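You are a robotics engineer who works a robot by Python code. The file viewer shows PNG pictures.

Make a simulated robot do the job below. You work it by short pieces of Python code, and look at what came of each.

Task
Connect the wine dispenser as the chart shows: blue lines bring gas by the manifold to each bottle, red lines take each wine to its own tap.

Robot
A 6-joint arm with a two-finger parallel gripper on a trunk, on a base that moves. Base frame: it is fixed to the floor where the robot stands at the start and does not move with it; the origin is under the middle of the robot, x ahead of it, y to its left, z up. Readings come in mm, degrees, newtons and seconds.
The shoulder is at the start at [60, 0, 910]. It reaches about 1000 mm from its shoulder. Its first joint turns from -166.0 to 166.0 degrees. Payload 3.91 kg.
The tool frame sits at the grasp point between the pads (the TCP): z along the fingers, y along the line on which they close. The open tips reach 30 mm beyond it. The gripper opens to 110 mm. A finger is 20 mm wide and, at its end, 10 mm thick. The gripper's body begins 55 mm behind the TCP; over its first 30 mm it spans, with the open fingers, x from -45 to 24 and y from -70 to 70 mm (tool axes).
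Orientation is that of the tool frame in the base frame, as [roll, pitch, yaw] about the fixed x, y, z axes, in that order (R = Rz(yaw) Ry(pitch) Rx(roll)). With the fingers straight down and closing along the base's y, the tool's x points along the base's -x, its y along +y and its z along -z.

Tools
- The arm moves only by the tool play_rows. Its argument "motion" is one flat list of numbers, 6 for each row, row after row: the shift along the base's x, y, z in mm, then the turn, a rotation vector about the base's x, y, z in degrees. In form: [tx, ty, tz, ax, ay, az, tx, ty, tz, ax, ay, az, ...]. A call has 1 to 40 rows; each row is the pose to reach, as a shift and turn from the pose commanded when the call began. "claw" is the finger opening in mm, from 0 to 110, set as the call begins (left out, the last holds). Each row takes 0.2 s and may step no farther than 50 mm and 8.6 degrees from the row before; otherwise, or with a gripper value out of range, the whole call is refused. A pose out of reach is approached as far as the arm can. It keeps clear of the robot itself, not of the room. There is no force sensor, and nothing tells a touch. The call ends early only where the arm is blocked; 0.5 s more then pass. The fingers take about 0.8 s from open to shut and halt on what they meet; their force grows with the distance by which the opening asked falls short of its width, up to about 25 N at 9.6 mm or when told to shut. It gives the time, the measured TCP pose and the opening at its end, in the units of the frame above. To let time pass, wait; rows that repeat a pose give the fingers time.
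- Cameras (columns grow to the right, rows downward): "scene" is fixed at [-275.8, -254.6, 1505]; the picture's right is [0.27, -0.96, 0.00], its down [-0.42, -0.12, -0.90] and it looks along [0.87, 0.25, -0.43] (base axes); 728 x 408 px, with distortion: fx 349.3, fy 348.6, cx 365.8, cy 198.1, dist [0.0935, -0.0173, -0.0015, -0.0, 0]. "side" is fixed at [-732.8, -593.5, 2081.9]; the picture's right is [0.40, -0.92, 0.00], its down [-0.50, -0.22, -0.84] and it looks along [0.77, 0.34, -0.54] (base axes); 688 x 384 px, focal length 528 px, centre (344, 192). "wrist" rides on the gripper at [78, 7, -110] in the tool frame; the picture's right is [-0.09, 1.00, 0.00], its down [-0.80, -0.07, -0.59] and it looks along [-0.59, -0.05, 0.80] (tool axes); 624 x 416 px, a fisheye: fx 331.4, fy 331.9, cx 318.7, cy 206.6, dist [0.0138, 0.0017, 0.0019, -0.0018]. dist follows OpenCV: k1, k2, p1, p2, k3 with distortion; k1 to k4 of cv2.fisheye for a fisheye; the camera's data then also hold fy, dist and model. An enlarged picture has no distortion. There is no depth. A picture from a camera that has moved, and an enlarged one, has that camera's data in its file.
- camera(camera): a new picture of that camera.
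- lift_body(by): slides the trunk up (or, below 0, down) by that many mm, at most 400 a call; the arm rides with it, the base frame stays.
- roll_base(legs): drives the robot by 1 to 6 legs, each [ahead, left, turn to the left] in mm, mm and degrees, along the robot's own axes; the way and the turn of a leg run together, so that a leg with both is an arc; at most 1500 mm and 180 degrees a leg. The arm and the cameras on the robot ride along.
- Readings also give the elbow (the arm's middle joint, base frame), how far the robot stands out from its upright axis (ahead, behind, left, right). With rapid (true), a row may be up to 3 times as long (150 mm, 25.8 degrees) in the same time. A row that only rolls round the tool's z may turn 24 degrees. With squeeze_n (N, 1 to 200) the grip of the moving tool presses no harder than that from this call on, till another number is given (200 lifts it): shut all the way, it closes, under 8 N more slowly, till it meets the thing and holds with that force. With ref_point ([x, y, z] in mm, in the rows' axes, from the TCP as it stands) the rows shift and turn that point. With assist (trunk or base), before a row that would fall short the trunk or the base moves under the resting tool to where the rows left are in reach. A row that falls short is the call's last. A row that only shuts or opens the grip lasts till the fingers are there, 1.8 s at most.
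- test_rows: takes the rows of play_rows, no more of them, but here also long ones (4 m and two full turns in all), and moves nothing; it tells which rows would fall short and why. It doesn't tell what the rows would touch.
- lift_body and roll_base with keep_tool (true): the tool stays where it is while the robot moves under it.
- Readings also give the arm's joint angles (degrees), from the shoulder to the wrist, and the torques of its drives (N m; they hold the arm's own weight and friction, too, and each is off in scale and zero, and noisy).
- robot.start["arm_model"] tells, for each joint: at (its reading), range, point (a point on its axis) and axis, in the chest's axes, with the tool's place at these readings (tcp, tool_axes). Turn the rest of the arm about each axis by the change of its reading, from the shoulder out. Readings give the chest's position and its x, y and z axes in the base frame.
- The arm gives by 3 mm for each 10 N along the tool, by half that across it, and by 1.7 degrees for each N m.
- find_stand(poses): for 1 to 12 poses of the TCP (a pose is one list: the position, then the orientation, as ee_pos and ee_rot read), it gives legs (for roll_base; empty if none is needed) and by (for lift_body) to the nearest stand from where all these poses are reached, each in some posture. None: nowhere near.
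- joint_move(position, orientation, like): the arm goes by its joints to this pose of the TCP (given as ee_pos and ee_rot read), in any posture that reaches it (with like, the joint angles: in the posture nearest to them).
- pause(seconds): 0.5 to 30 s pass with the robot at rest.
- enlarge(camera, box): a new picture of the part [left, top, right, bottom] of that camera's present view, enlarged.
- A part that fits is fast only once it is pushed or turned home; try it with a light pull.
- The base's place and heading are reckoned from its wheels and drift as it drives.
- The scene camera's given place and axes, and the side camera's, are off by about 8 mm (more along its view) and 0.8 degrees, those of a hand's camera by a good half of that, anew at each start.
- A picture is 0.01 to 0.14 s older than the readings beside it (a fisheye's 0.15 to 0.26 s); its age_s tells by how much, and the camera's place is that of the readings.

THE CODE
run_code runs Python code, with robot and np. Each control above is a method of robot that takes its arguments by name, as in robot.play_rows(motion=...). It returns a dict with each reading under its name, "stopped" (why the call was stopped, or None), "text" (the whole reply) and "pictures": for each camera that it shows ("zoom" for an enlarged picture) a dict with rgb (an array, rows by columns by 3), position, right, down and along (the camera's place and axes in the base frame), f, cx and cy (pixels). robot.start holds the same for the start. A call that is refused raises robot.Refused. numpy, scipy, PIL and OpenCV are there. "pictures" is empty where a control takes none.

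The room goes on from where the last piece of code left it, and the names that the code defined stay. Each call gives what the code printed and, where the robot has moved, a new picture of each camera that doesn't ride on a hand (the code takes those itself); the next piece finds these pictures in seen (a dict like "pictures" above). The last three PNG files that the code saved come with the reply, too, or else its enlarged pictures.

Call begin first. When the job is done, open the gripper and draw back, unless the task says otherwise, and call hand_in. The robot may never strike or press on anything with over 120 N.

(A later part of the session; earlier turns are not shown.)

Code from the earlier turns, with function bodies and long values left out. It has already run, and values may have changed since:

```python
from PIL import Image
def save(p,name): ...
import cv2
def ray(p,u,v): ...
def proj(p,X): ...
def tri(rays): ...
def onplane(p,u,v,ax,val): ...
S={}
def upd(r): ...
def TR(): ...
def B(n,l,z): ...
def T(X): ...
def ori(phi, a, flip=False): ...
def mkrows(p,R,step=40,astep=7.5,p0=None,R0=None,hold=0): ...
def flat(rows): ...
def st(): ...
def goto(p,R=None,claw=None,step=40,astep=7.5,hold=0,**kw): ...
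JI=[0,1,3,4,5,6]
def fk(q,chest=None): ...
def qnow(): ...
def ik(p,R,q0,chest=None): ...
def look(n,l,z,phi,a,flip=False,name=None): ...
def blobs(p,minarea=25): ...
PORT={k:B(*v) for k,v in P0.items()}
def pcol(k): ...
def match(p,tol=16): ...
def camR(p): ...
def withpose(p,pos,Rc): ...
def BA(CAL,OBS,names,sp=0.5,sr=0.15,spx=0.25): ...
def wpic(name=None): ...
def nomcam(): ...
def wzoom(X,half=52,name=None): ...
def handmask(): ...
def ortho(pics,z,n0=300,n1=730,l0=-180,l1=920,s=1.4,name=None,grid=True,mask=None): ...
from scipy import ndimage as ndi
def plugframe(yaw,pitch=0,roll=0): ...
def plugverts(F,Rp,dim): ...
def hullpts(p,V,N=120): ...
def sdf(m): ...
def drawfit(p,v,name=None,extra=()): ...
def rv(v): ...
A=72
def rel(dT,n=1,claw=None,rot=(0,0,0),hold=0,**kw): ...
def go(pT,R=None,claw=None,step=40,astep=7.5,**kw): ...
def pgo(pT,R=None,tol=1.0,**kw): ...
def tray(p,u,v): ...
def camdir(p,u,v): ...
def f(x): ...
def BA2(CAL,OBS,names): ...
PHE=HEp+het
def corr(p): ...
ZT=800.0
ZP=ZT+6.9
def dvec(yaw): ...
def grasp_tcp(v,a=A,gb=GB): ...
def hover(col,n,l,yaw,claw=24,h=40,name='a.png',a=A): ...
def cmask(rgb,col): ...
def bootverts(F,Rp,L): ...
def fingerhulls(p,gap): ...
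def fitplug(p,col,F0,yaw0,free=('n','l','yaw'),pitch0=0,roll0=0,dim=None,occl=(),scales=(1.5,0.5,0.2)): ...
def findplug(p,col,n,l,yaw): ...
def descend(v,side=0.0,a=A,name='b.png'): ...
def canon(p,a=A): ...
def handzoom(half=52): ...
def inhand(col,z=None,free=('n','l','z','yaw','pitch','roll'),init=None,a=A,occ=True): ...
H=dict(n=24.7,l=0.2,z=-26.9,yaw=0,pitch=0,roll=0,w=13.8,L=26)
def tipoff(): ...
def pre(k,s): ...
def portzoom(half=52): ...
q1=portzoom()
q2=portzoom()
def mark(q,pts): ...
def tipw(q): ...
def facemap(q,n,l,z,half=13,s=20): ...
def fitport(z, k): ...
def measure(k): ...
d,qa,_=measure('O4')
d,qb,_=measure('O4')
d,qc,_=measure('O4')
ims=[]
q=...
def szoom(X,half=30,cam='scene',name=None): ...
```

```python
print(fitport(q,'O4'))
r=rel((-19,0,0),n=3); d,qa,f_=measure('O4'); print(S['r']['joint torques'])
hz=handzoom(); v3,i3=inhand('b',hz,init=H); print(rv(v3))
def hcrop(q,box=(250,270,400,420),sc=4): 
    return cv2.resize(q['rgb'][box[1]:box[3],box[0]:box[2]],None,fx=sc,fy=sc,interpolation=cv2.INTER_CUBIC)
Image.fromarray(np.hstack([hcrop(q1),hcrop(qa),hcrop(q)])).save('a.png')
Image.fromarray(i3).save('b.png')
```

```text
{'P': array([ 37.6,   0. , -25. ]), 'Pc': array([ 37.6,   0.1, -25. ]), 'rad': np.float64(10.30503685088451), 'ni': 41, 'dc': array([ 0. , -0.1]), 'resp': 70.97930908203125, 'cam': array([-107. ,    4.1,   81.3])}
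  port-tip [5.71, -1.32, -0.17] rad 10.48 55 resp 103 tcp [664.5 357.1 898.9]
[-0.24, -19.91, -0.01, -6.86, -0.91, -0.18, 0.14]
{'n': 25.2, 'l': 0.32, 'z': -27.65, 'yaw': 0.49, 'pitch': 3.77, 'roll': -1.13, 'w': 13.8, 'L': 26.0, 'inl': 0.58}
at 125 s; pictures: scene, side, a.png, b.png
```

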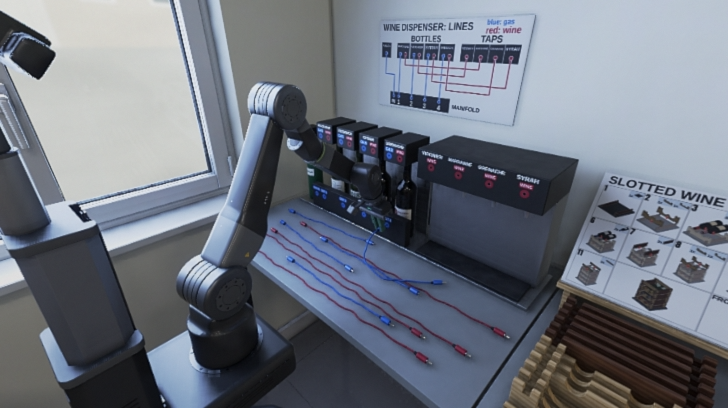

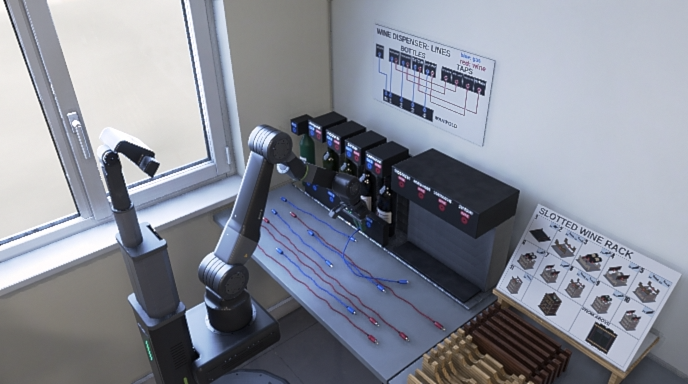

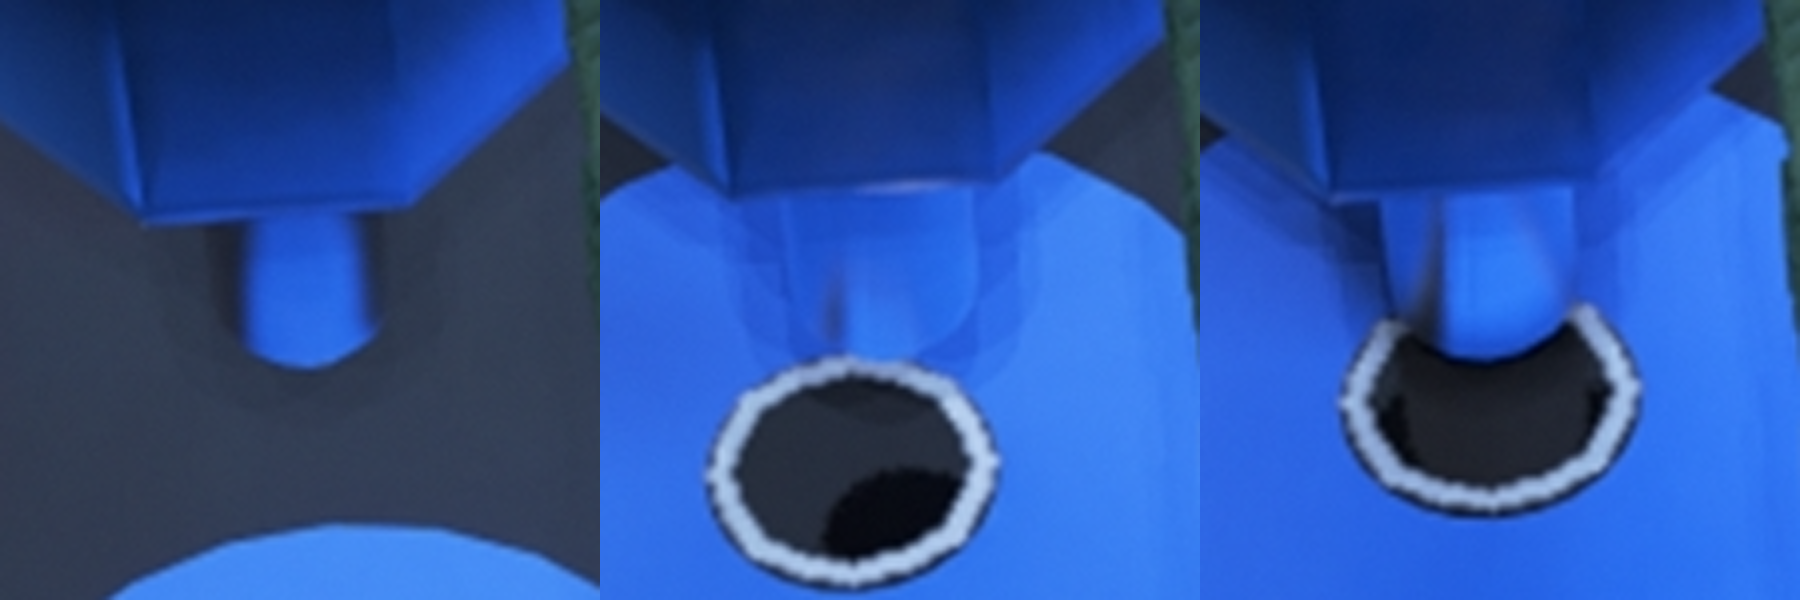

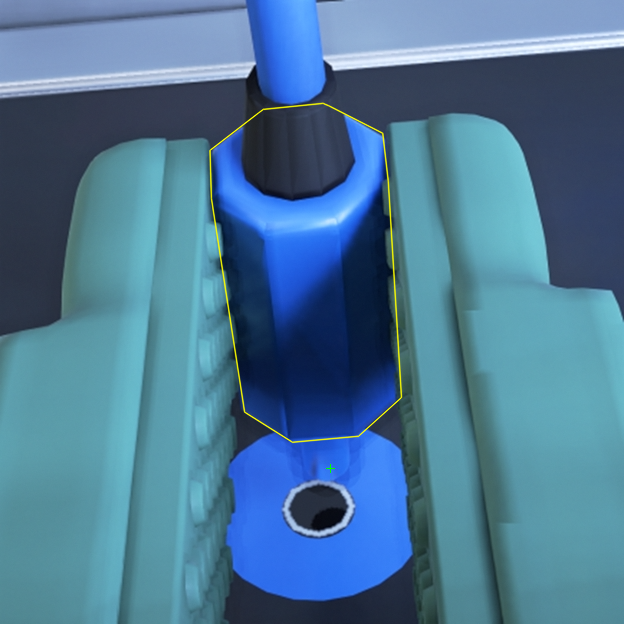

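```python
def force(t0): return -(S['r']['joint torques'][5]-t0)/0.225
rel((0,-1.0,2.0)); d,qa,f_=measure('O4')
t0=S['r']['joint torques'][5]; ims=[hcrop(qa)]
for i in range(6):
    rel((1.5,0,0)); upd(robot.pause(seconds=0.5)); q=portzoom(); ims.append(hcrop(q)); f_=fitport(q,'O4')
    print(T(q['tp']),'F %.1f'%force(t0),(f_['P']-tipoff()).round(2).tolist(),round(f_['rad'],2))
    if force(t0)>7: break
Image.fromarray(np.hstack([cv2.resize(i,(400,400)) for i in ims[-5:]])).save('a.png')
```

```text
port-tip [6.66, 0.04, -2.65] rad 10.51 55 resp 89 tcp [663.5 354.9 900.3]
[666.  353.8 901. ] F 0.4 [4.2, 1.18, -2.45] 10.49
[666.7 354.4 900.9] F -0.0 [3.48, 1.0, -3.35] 10.57
[668.9 353.9 902.1] F -0.2 [1.18, 0.84, -3.2] 10.61
[669.4 354.7 901.7] F 2.0 [0.89, 0.8, -2.73] 10.66
[672.  355.6 900.1] F 2.1 [-1.73, 0.09, -0.99] 10.51
[672.  355.3 900.5] F 2.5 [-1.76, 0.04, -1.67] 10.52
at 132 s; pictures: scene, side, a.png
```

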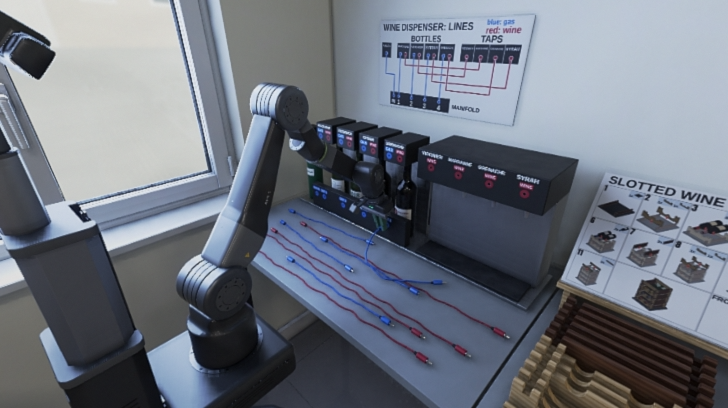

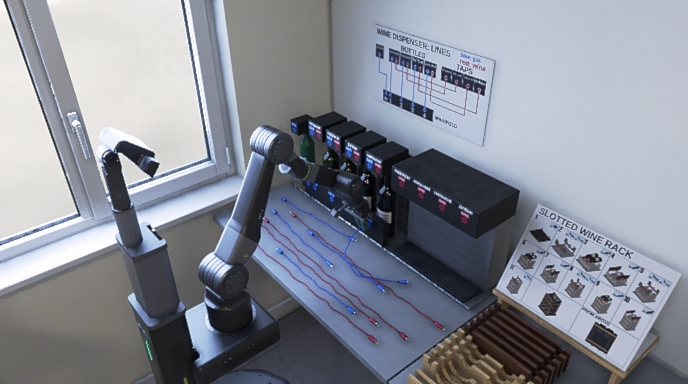

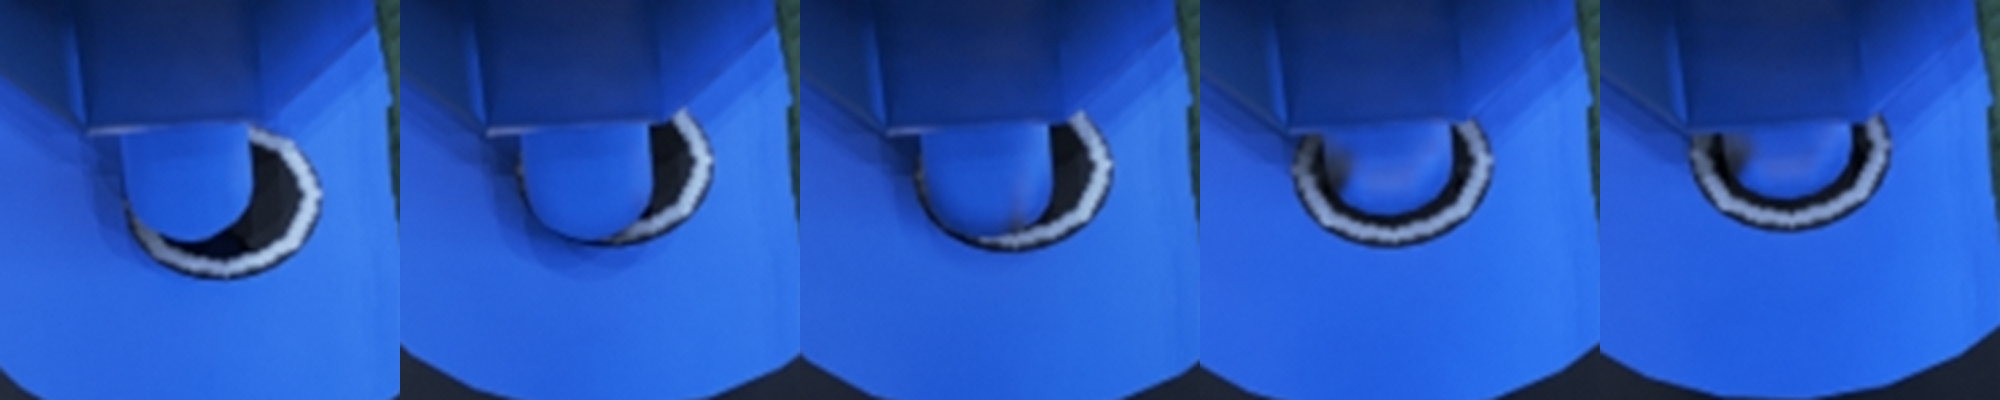

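```python
ims=[]
for i in range(10):
    rel((2,0,0)); upd(robot.pause(seconds=0.5)); q=portzoom(); ims.append(q['rgb'][200:560,150:500])
    print(T(q['tp']),'F %.1f'%force(t0),'depth %.1f'%(T(tipw(q))[0]-T(PORT['O4'])[0]),S['r']['joint torques'])
    if force(t0)>14: break
Image.fromarray(np.hstack(ims[-5:])).save('a.png')
```

```text
[673.6 355.5 899.8] F 4.2 depth 3.3 [1.11, -21.22, -0.51, -9.16, -1.44, -1.18, 0.09]
[675.5 355.9 900.2] F 4.5 depth 5.2 [1.31, -21.64, 0.07, -9.25, -1.5, -1.26, 0.04]
[676.5 356.  900.4] F 7.6 depth 6.1 [1.13, -21.95, 0.03, -10.38, -1.75, -1.94, 0.16]
[677.5 355.4 900.2] F 10.5 depth 7.0 [1.73, -22.54, -0.26, -11.74, -1.89, -2.61, 0.05]
[678.8 354.6 900.5] F 12.3 depth 8.2 [1.13, -22.1, -0.26, -12.82, -2.03, -3.01, 0.15]
[681.9 355.9 900.3] F 9.2 depth 11.5 [1.06, -22.11, -0.24, -10.84, -1.79, -2.32, 0.14]
[682.4 355.9 900.2] F 11.4 depth 11.8 [1.04, -22.16, -0.42, -12.82, -2.0, -2.8, 0.13]
[682.2 355.3 899.7] F 15.5 depth 11.5 [0.91, -22.82, -0.23, -13.84, -2.05, -3.72, 0.15]
at 140 s; pictures: scene, side, a.png
```

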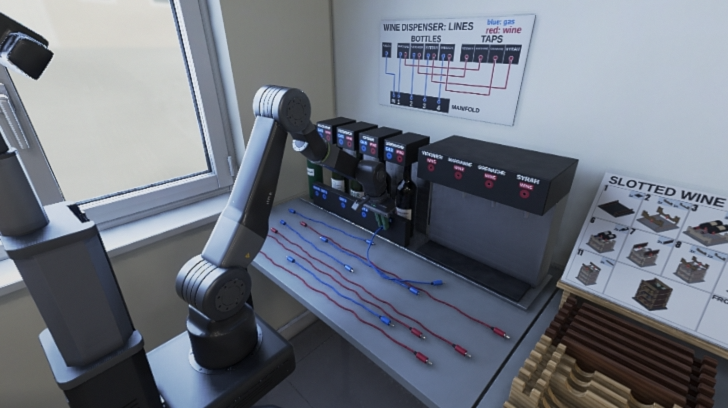

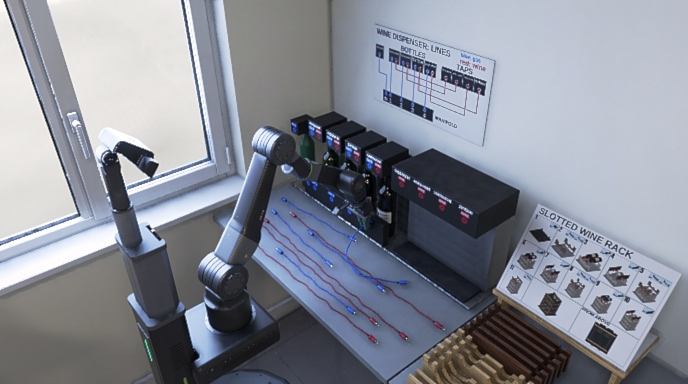

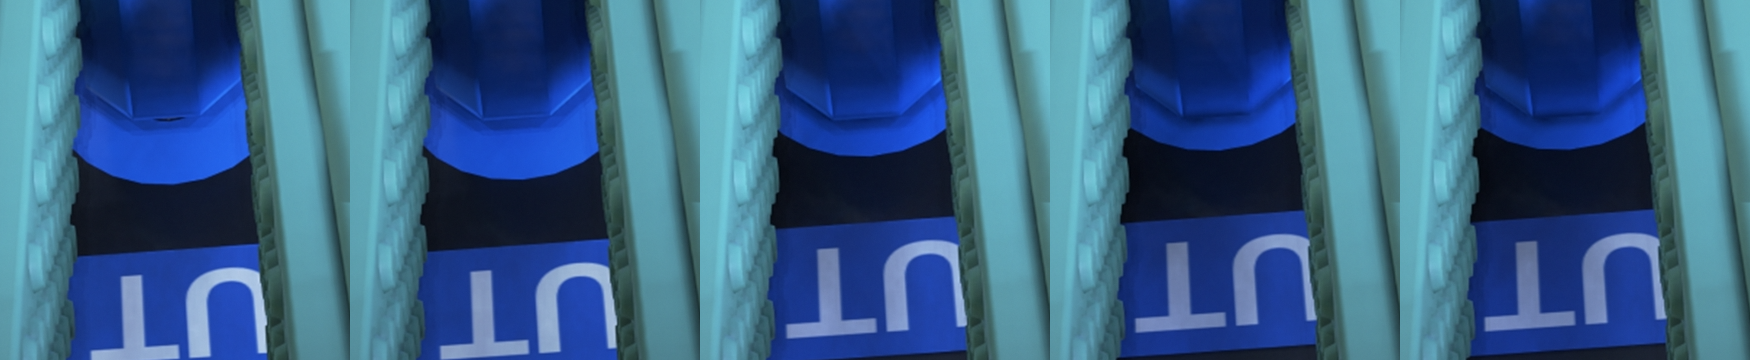

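```python
ims=[]
for dn in (1.5,-5,-3,-1.5,-1.5,-1.5):
    rel((dn,0,0)); upd(robot.pause(seconds=0.5)); q=portzoom(); ims.append(q['rgb'][200:560,150:500])
    print(dn,T(q['tp']),'F %.1f'%force(t0),'depth %.1f'%(T(tipw(q))[0]-T(PORT['O4'])[0]),S['r']['joint torques'])
    if force(t0)<-3: break
Image.fromarray(np.hstack(ims[-5:])).save('a.png')
```

```text
1.5 [682.2 355.3 899.7] F 18.1 depth 11.5 [0.41, -22.15, 0.23, -15.22, -2.12, -4.32, 0.06]
-5 [682.4 355.3 900.1] F 11.2 depth 11.9 [-0.29, -21.24, -0.16, -11.68, -1.54, -2.75, 0.08]
-3 [682.  355.1 900.5] F 3.4 depth 11.8 [-0.22, -21.23, -0.38, -7.88, -1.08, -1.0, 0.04]
-1.5 [681.3 355.3 899.3] F -1.4 depth 11.1 [-0.25, -21.63, -0.44, -6.46, -0.82, 0.08, 0.01]
-1.5 [681.2 355.5 899.7] F -4.0 depth 11.1 [-0.6, -21.75, -0.67, -4.65, -0.61, 0.67, 0.1]
at 145 s; pictures: scene, side, a.png
```

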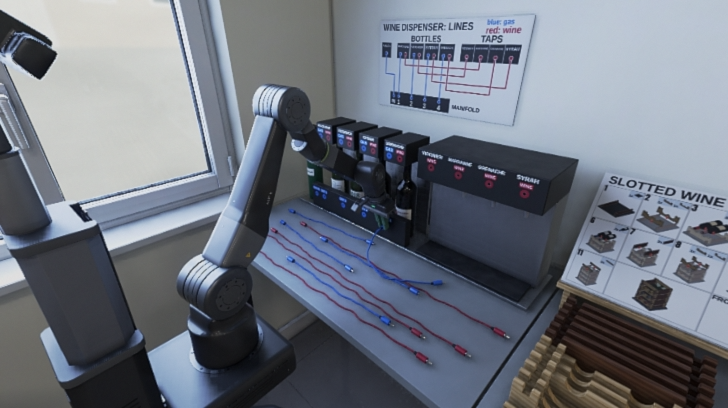

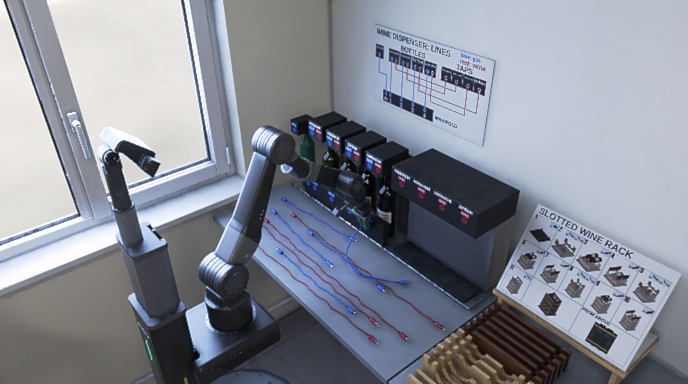

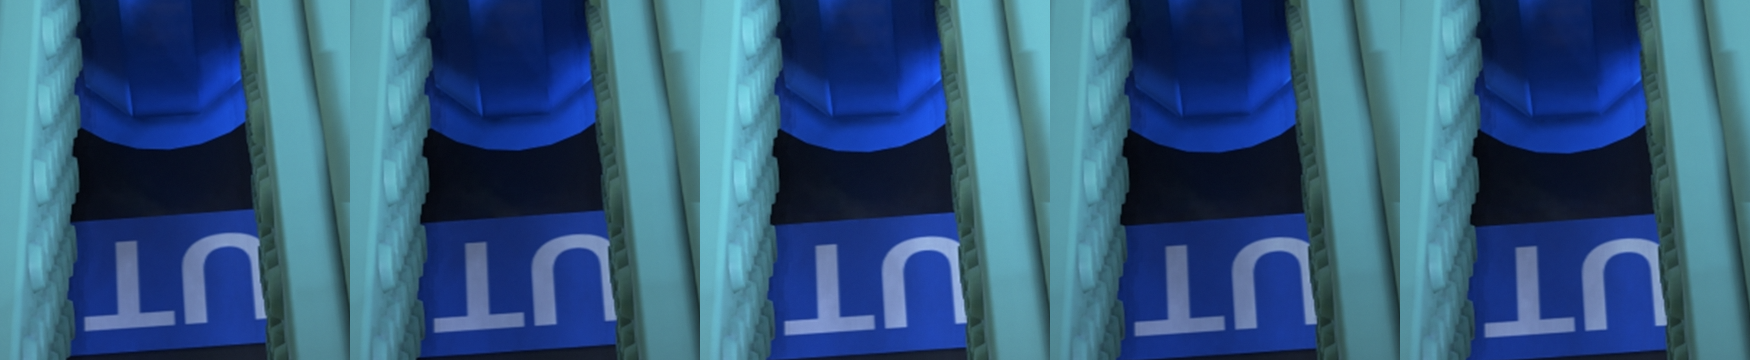

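```python
rel((7,0,0),n=2); print(force(t0)); rel((-4.5,0,0)); print(force(t0))
rel((0,0,0),claw=26,hold=3); rel((-8,0,30),n=2); rel((-40,0,20),n=2); st()
szoom(PORT['O4'],name='b.png')
go((640,300,930),ori(50,A)); upd(robot.pause(seconds=0.5)); z=wzoom(PORT['O4']-B(13,0,0))
Pt=T(PORT['O4'])
v=fitplug(z,'b',Pt,0); print(rv(v),Pt)
Image.fromarray(np.hstack([z['rgb'],drawfit(z,v,extra=[PORT['O4']])])).save('a.png')
```

```text
9.555555555555557
0.26666666666666666
T [634.5 354.9 953. ] gap 25.7 j [-7.3, 31.8, 0.0, 88.6, -3.7, 42.0, 11.0] stop None t 148.9
{'n': 709.38, 'l': 355.29, 'z': 872.33, 'yaw': -0.99, 'pitch': 0.0, 'roll': 0.0, 'w': 13.8, 'L': 26.0, 'inl': 0.63} [707.8 355.5 872.3]
at 151 s; pictures: scene, side, b.png, a.png
```

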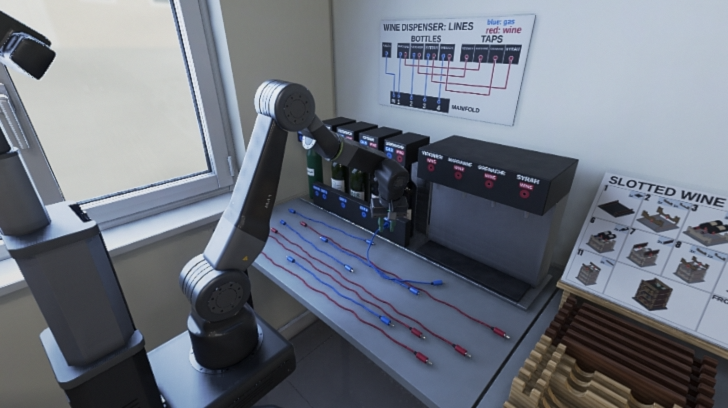

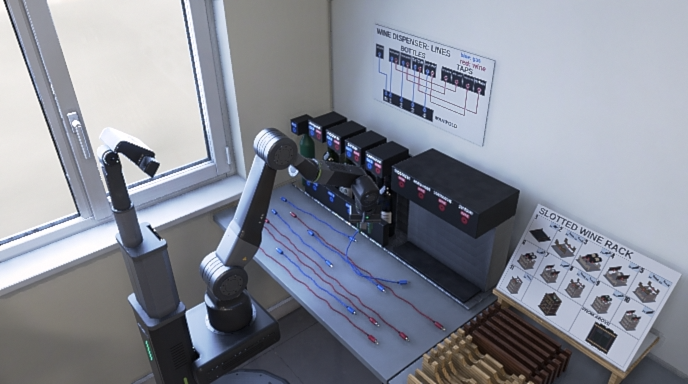

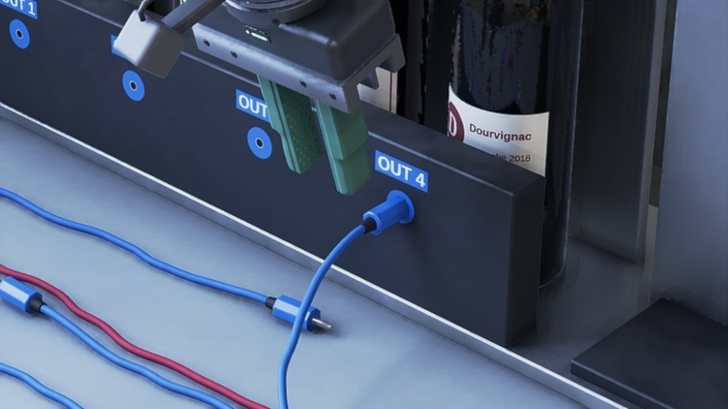

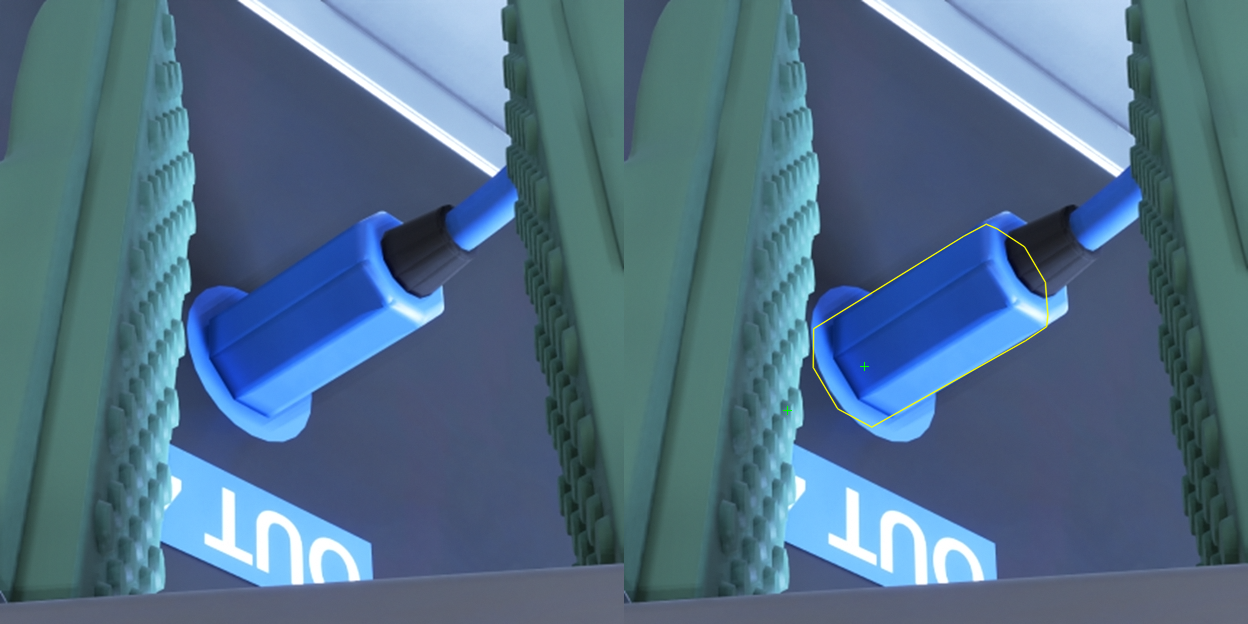

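```python
for k in PORT: 
    t=T(PORT[k]); 
    if k!='A': PORT[k]=B(705.6 if k!='tS' else 705.2,t[1],t[2])
RING={'b':10.35,'r':10.35}
def measure(k,verbose=True):
    upd(robot.pause(seconds=0.5)); q=portzoom(); f_=fitport(q,k); P=f_['P']
    if f_['ni']>=40 and abs(f_['rad']/RING[pcol(k)]-1)<0.025:
        P=f_['cam']+(P-f_['cam'])*(1+0.55*(RING[pcol(k)]/f_['rad']-1))
    d=P-tipoff()
    if verbose: print('  port-tip',d.round(2).tolist(),'rad %.2f'%f_['rad'],f_['ni'],'resp %.0f'%f_['resp'],'dn_pose %.1f'%(f_['P']-tipoff())[0])
    return d,q,f_
def RH(): return plugframe(0)@plugframe(H['yaw'],H['pitch']).T@ori(0,A)
def align(k,aimz=0.3):
    pgo(pre(k,18),ori(0,A),tol=2.0)
    d,q0,f_=measure(k); assert f_['resp']>45 and np.abs(d[1:]).max()<5.5
    rel((d[0]-7,d[1],d[2]+aimz)); d,q,f_=measure(k)
    for i in range(5):
        assert f_['resp']>35 and np.abs(d[1:]).max()<4
        if d[0]<4.6 and abs(d[1])<0.55 and abs(d[2]+aimz)<0.6: break
        rel((max(min(d[0]-3.2,2.0),-1),0.7*d[1],0.7*(d[2]+aimz))); d,q,f_=measure(k)
    S['t0']=np.array(S['r']['joint torques']); S['dn']=d[0]; S['ims']=[q0['rgb'],q['rgb']]
    return d
def Fpush():
    # least-squares force from the change of the drive torques, table frame; positive n = pushing
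    qn=qnow(); tip=lambda q:(lambda a,b,_:a+b@np.array([-14,0,28.]))(*fk(q))
    J=np.stack([(tip(qn+0.01*e)-tip(qn-0.01*e))/np.radians(0.02)/1000 for e in np.eye(6)])
    dt=(np.array(S['r']['joint torques'])-S['t0'])[JI]; w=1/np.array([0.7,0.7,0.4,0.1,0.12,0.08])
    return T(np.linalg.lstsq(J*w[:,None],dt*w,rcond=None)[0])
def depth(k): return T(S['p']+S['R']@ori(0,A).T@B(*tipoff()))[0]-T(PORT[k])[0]
print(np.array([0]))
def mapt(ls=(600,380,160),n=470,z=1060,name='a.png',**kw):
    M=[]
    for l in ls:
        go((n,l,z),ori(0,92),claw=110); upd(robot.pause(seconds=0.5)); M.append(wpic())
    ortho(M,ZT+4,name=name,**kw); return M
go((560,300,1000),ori(0,85))
M=mapt((200,480))
```

```text
[0]
at 159 s; pictures: scene, side, a.png
```

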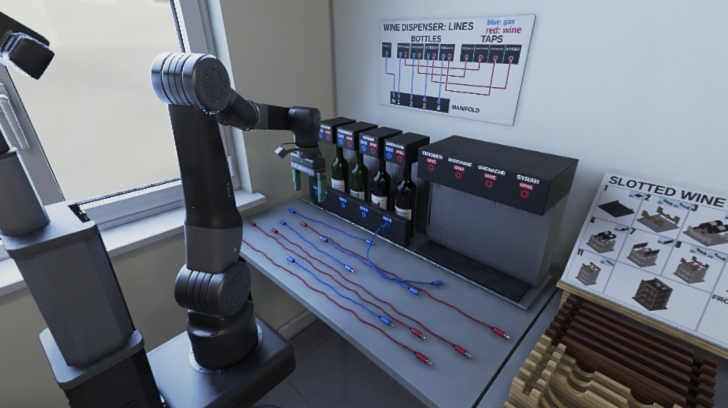

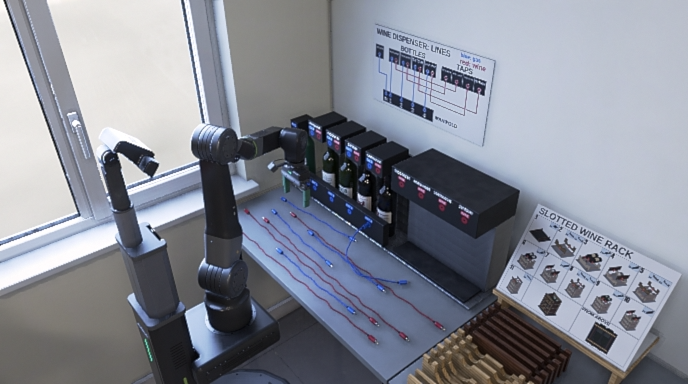

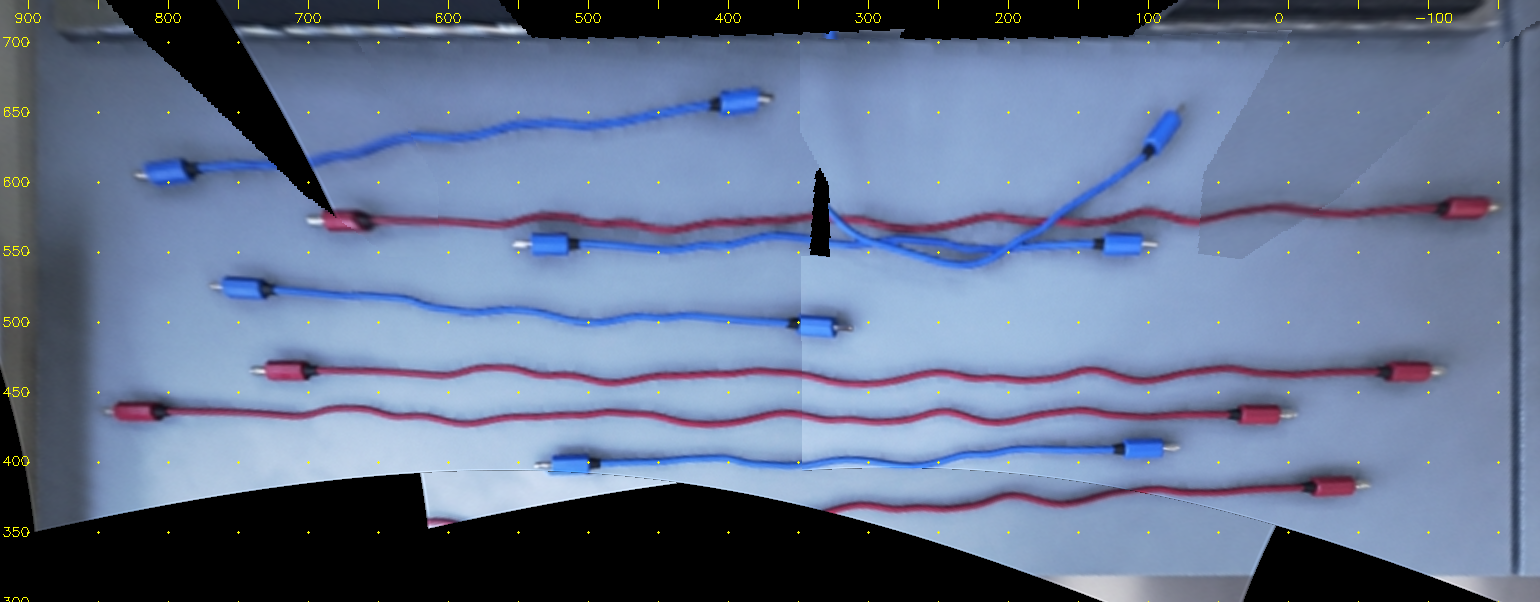

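```python
go((540,150,960),ori(-30,80),claw=26)
v=hover('b',637,89,-40,claw=26); st()
```

```text
{'n': 644.94, 'l': 84.48, 'z': 806.9, 'yaw': -37.12, 'pitch': 0.0, 'roll': 0.0, 'w': 13.8, 'L': 26.0, 'inl': 1.0}
T [630.6  98.2 869.7] gap 26.3 j [17.7, 44.4, 0.0, 84.4, -12.6, 34.9, 33.1] stop None t 163.3
at 163 s; pictures: scene, side, a.png
```

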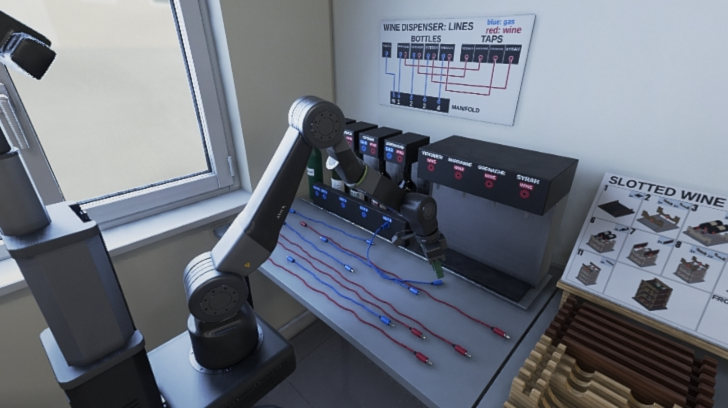

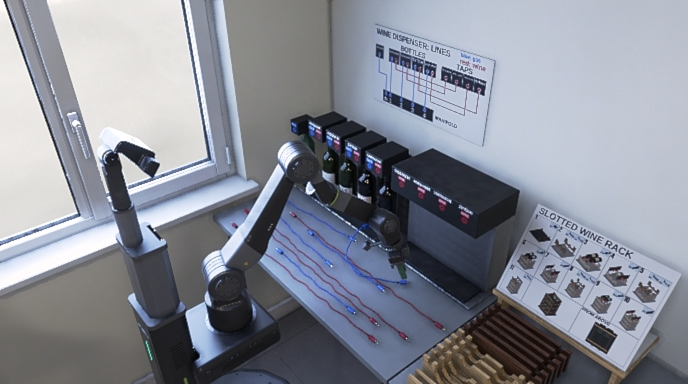

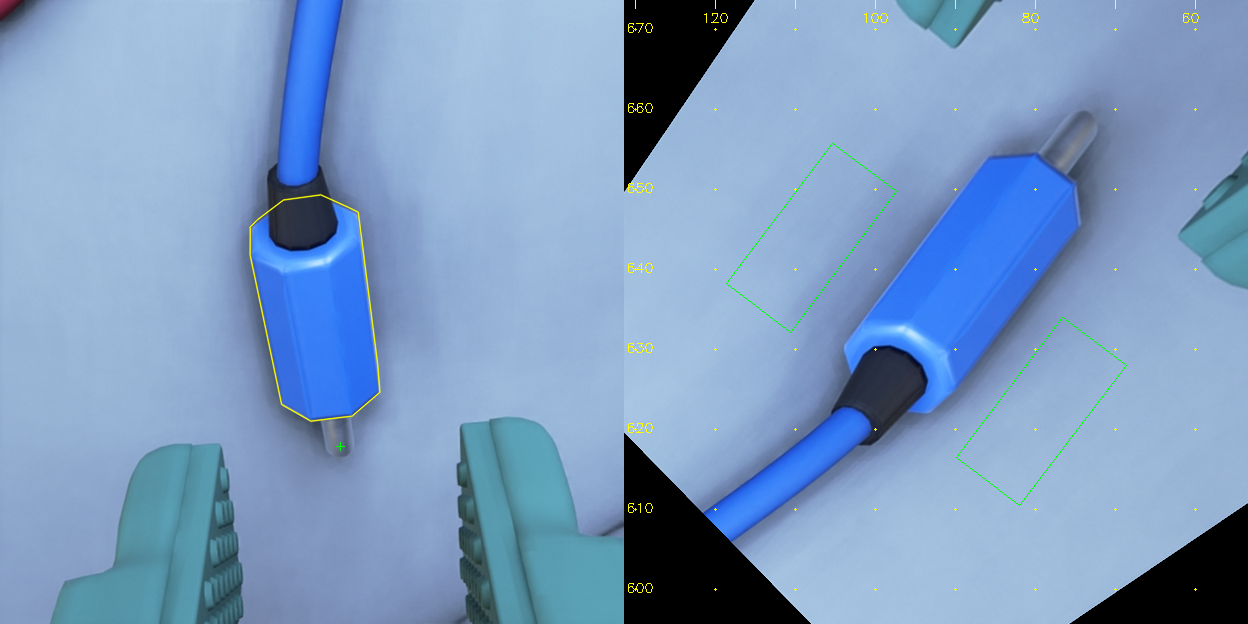

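```python
def grab(v,side=0.0,lift=20):
    global H
    col=v['col']; w=descend(v,side=side)
    z=handzoom(); v0,i0=inhand(col,z,free=('n','l','z','yaw','roll')); zp=ZP-T(z['tp'])[2]
    print('open',rv(v0),'z by pose %.1f'%zp)
    zz=(v0['z']+zp)/2 if v0['inl']>0.85 else zp
    rel((0,0,0),claw=0,hold=3); rel((0,0,lift),n=2); upd(robot.pause(seconds=0.5))
    z=handzoom(); v1,i1=inhand(col,z,free=('n','l','roll'),init=dict(v0,l=0.2,z=zz,yaw=0,pitch=0,roll=0)); print('held',rv(v1),'gap',S['r']['finger_gap'])
    v2,i2=inhand(col,z,free=('n','l','roll','pitch','yaw'),init=v1); print('free',rv(v2))
    H=dict(v1); H['col']=col; S['held']=z
    Image.fromarray(np.hstack([i0,i1,i2])).save('a.png')
grab(v)
```

```text
low {'n': 645.32, 'l': 85.06, 'z': 806.9, 'yaw': -37.03, 'pitch': 0.0, 'roll': 0.0, 'w': 13.8, 'L': 26.0, 'inl': 1.0}
at [-1.3  0.5 -1.3]
open {'n': 25.42, 'l': 0.14, 'z': -26.34, 'yaw': 0.07, 'pitch': 0.0, 'roll': 0.58, 'w': 13.8, 'L': 26.0, 'inl': 1.0} z by pose -24.5
held {'n': 24.48, 'l': 0.32, 'z': -25.44, 'yaw': 0.0, 'pitch': 0.0, 'roll': -0.08, 'w': 13.8, 'L': 26.0, 'inl': 1.0} gap 12.8
free {'n': 24.37, 'l': 0.33, 'z': -25.44, 'yaw': 0.36, 'pitch': -0.87, 'roll': -0.29, 'w': 13.8, 'L': 26.0, 'inl': 1.0}
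at 168 s; pictures: scene, side, b.png, a.png
```

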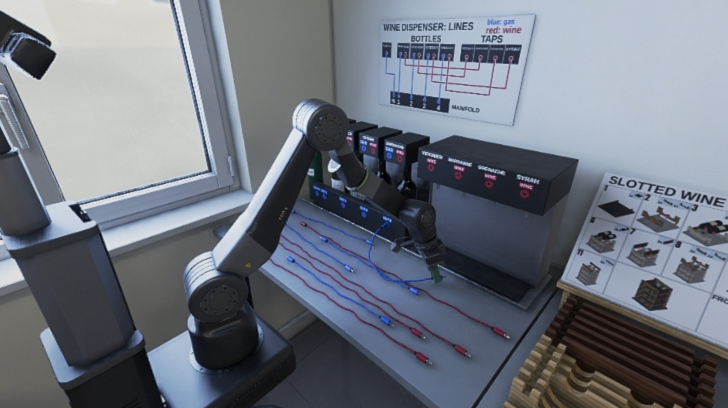

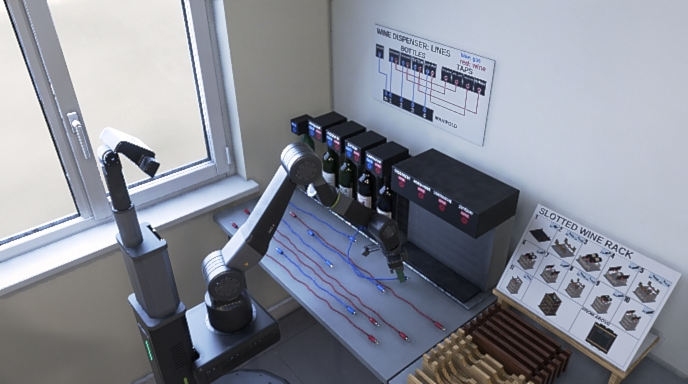

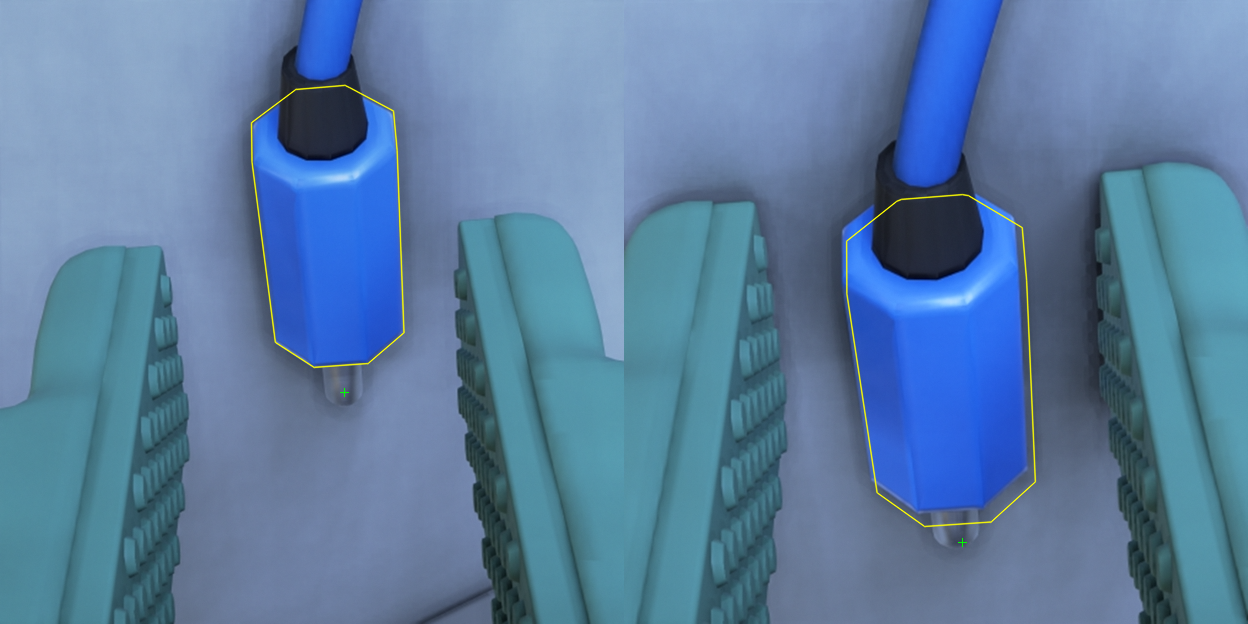

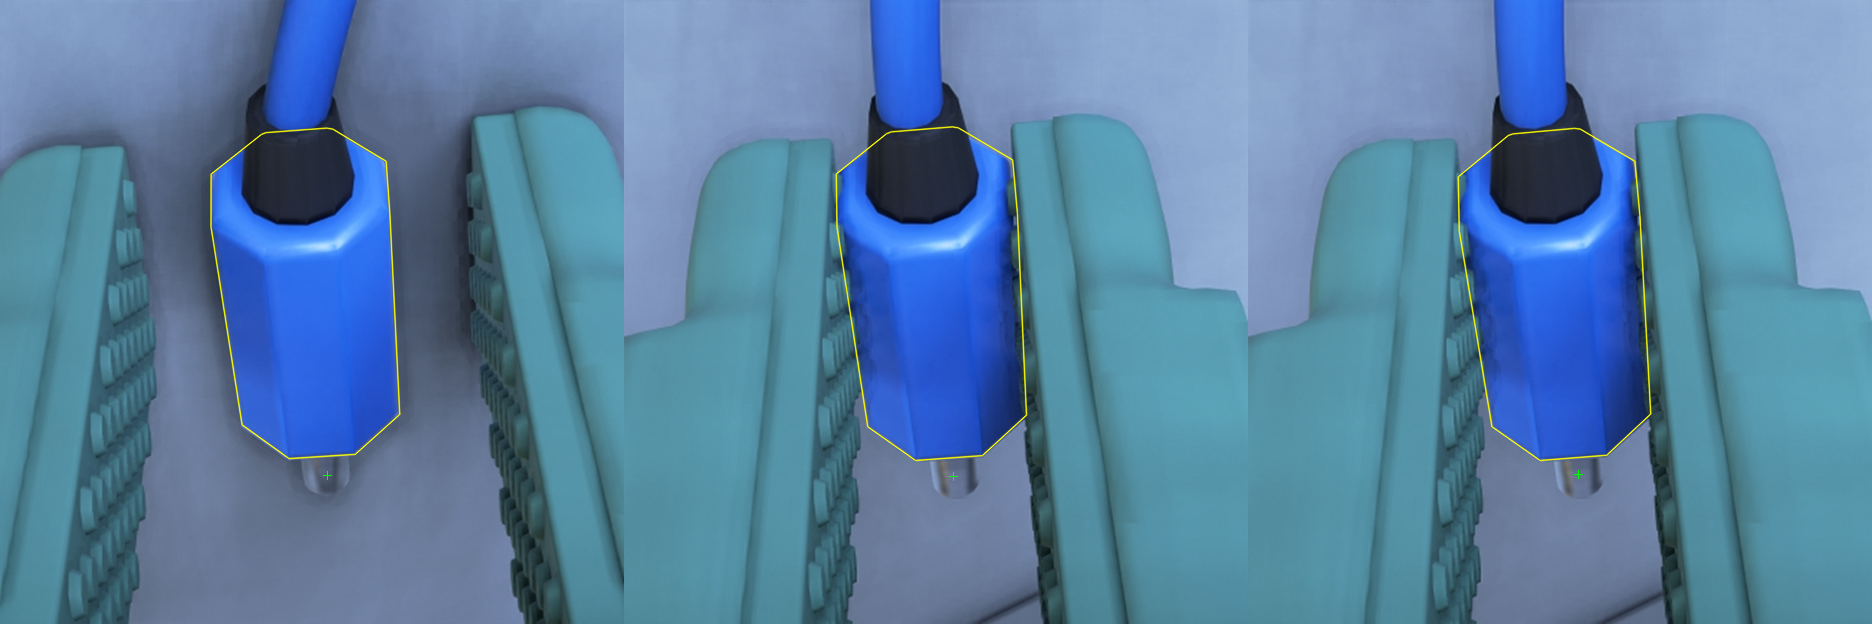

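```python
CAMH=T(ori(0,A)@PHE)
def setz(zz):
    F=np.array([H['n'],H['l'],H['z']]); F=CAMH+(F-CAMH)*(zz-CAMH[2])/(F[2]-CAMH[2]); H['n'],H['l'],H['z']=F
setz(-26.0); print(rv({k:H[k] for k in 'nlz'}))
go((590,170,950),ori(-30,A)); go((570,300,1100),ori(-10,A)); go(pre('Gg',50),ori(0,A)); st()
d=align('Gg')
Image.fromarray(np.hstack(S['ims'])).save('a.png')
```

```text
{'n': 25.18, 'l': 0.3, 'z': -26.0}
T [ 615.   355.1 1157.5] gap 12.8 j [-7.9, 18.9, 0.0, 71.2, -3.1, 72.3, 10.2] stop None t 173.3
  port-tip [15.49, -0.58, 1.3] rad 10.43 88 resp 133 dn_pose 16.2
  port-tip [5.75, 1.26, -0.78] rad 10.39 60 resp 110 dn_pose 6.1
  port-tip [4.38, 0.07, -1.68] rad 10.37 48 resp 90 dn_pose 4.5
  port-tip [3.78, -0.77, -0.73] rad 10.35 47 resp 83 dn_pose 3.8
  port-tip [3.22, 0.38, -1.7] rad 10.36 45 resp 84 dn_pose 3.3
  port-tip [4.26, 0.9, -1.0] rad 10.34 60 resp 89 dn_pose 4.2
  port-tip [3.72, 0.72, -0.62] rad 10.44 54 resp 86 dn_pose 4.4
at 182 s; pictures: scene, side, a.png
```

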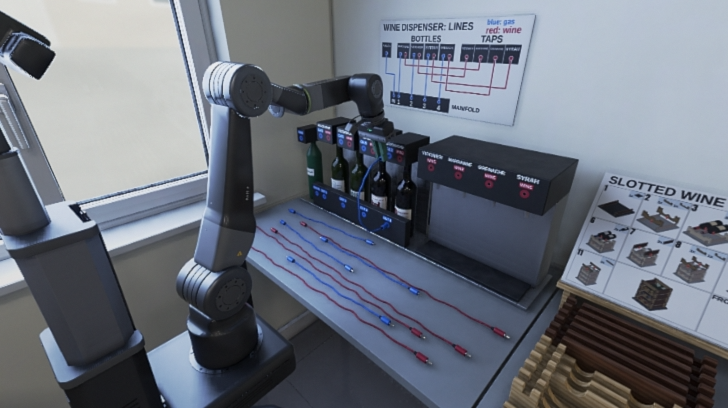

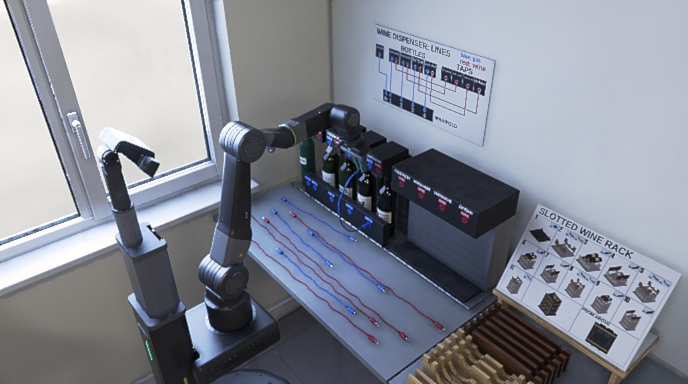

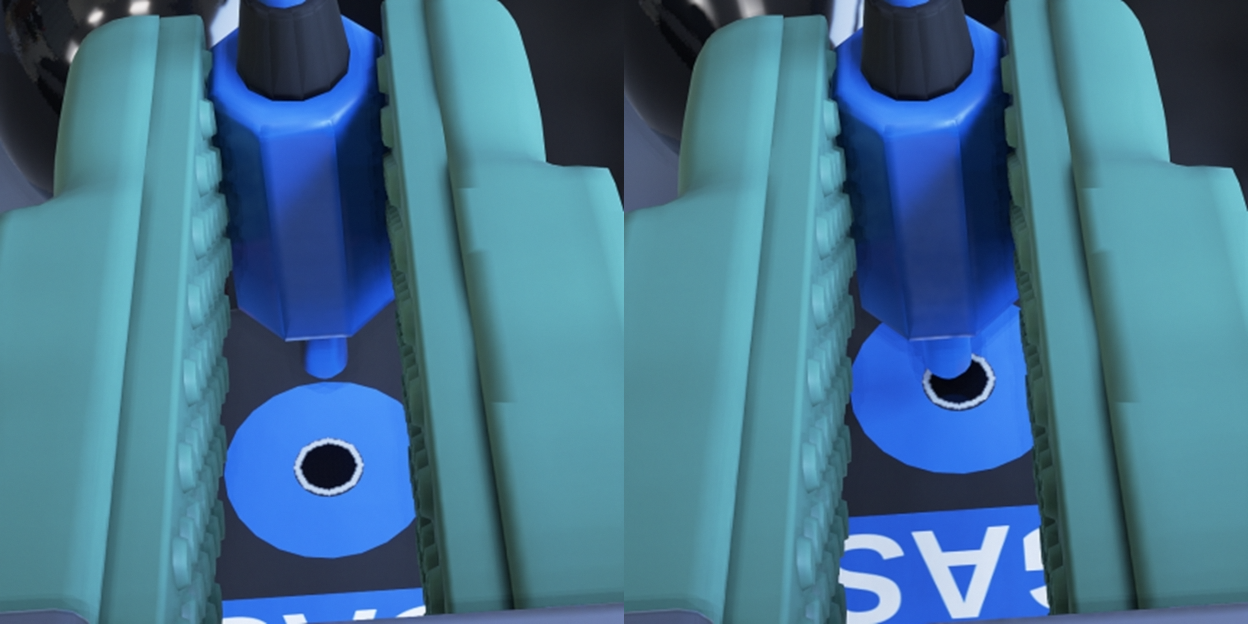

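```python
def F5(): return force(S['t0'][5])
def enter(k,d,tries=4):
    for t in range(tries):
        rel((d[0]+1.0,0.6*d[1],0.6*(d[2]+0.3)),n=2); adv=1.0; ok=False
        for i in range(6):
            upd(robot.pause(seconds=0.5)); q=portzoom(); dep=T(tipw(q))[0]-T(PORT[k])[0]; F=F5()
            print('  enter adv %.1f depth %.1f F %.1f'%(adv,dep,F),Fpush())
            if dep>3.3: ok=True; break
            if F>7 and dep<2.2: break
            rel((1.8,0,0)); adv+=1.8
        S['ims'].append(q['rgb'])
        if ok: return True
        f_=fitport(q,k); P=f_['P']; P=f_['cam']+(P-f_['cam'])*(tipoff()[0]-f_['cam'][0])/(P[0]-f_['cam'][0]); e=P-tipoff()
        print('  stuck; hole-tip',e.round(2).tolist(),f_['resp'])
        return False
def seat(k,Fmax=17):
    log=[]
    for i in range(16):
        rel((2,0,0)); F=F5(); dep=depth(k); log.append((round(dep,1),round(F,1)))
        if (F>Fmax and dep>11.3) or F>Fmax+5: break
    print('  seat',log); upd(robot.pause(seconds=0.5)); q=portzoom(); S['ims'].append(q['rgb']); d1=T(tipw(q))[0]-T(PORT[k])[0]
    if d1<11.3: print('  NOT HOME?',d1); return False
    rel((-F5()/2.3,0,0),n=2); log=[(round(depth(k),1),round(F5(),1))]
    for i in range(4):
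        if F5()<-2.5: break
        rel((-1.2,0,0)); log.append((round(depth(k),1),round(F5(),1)))
    upd(robot.pause(seconds=0.5)); q=portzoom(); S['ims'].append(q['rgb']); d2=T(tipw(q))[0]-T(PORT[k])[0]; Fp=F5()
    print('  pull',log,'depth %.1f -> %.1f'%(d1,d2))
    rel((6,0,0),n=2); F=F5(); rel((-F/2.3,0,0)); print('  again %.1f, rest %.1f'%(F,F5()))
    return Fp<-2 and d2>d1-2.0
def show(name='a.png'):
    ims=S['ims'][-5:]; Image.fromarray(np.hstack([i[120:600,130:510] for i in ims])).save(name)
if enter('Gg',d): print(seat('Gg'))
show()
```

```text
enter adv 1.0 depth 2.0 F 0.6 [ 0.1 -0.1  0.8]
  enter adv 2.8 depth 4.1 F 2.4 [ 1.8 -1.1  2.5]
  seat [(np.float64(4.2), np.float64(3.8)), (np.float64(6.1), np.float64(3.3)), (np.float64(6.3), np.float64(5.3)), (np.float64(6.8), np.float64(8.0)), (np.float64(8.2), np.float64(12.2)), (np.float64(8.6), np.float64(12.4)), (np.float64(12.4), np.float64(10.7)), (np.float64(14.5), np.float64(14.6)), (np.float64(14.5), np.float64(20.5))]
  pull [(np.float64(14.4), np.float64(1.3)), (np.float64(14.4), np.float64(-2.6))] depth 13.5 -> 13.4
  again 7.0, rest 1.7
True
at 191 s; pictures: scene, side, a.png
```

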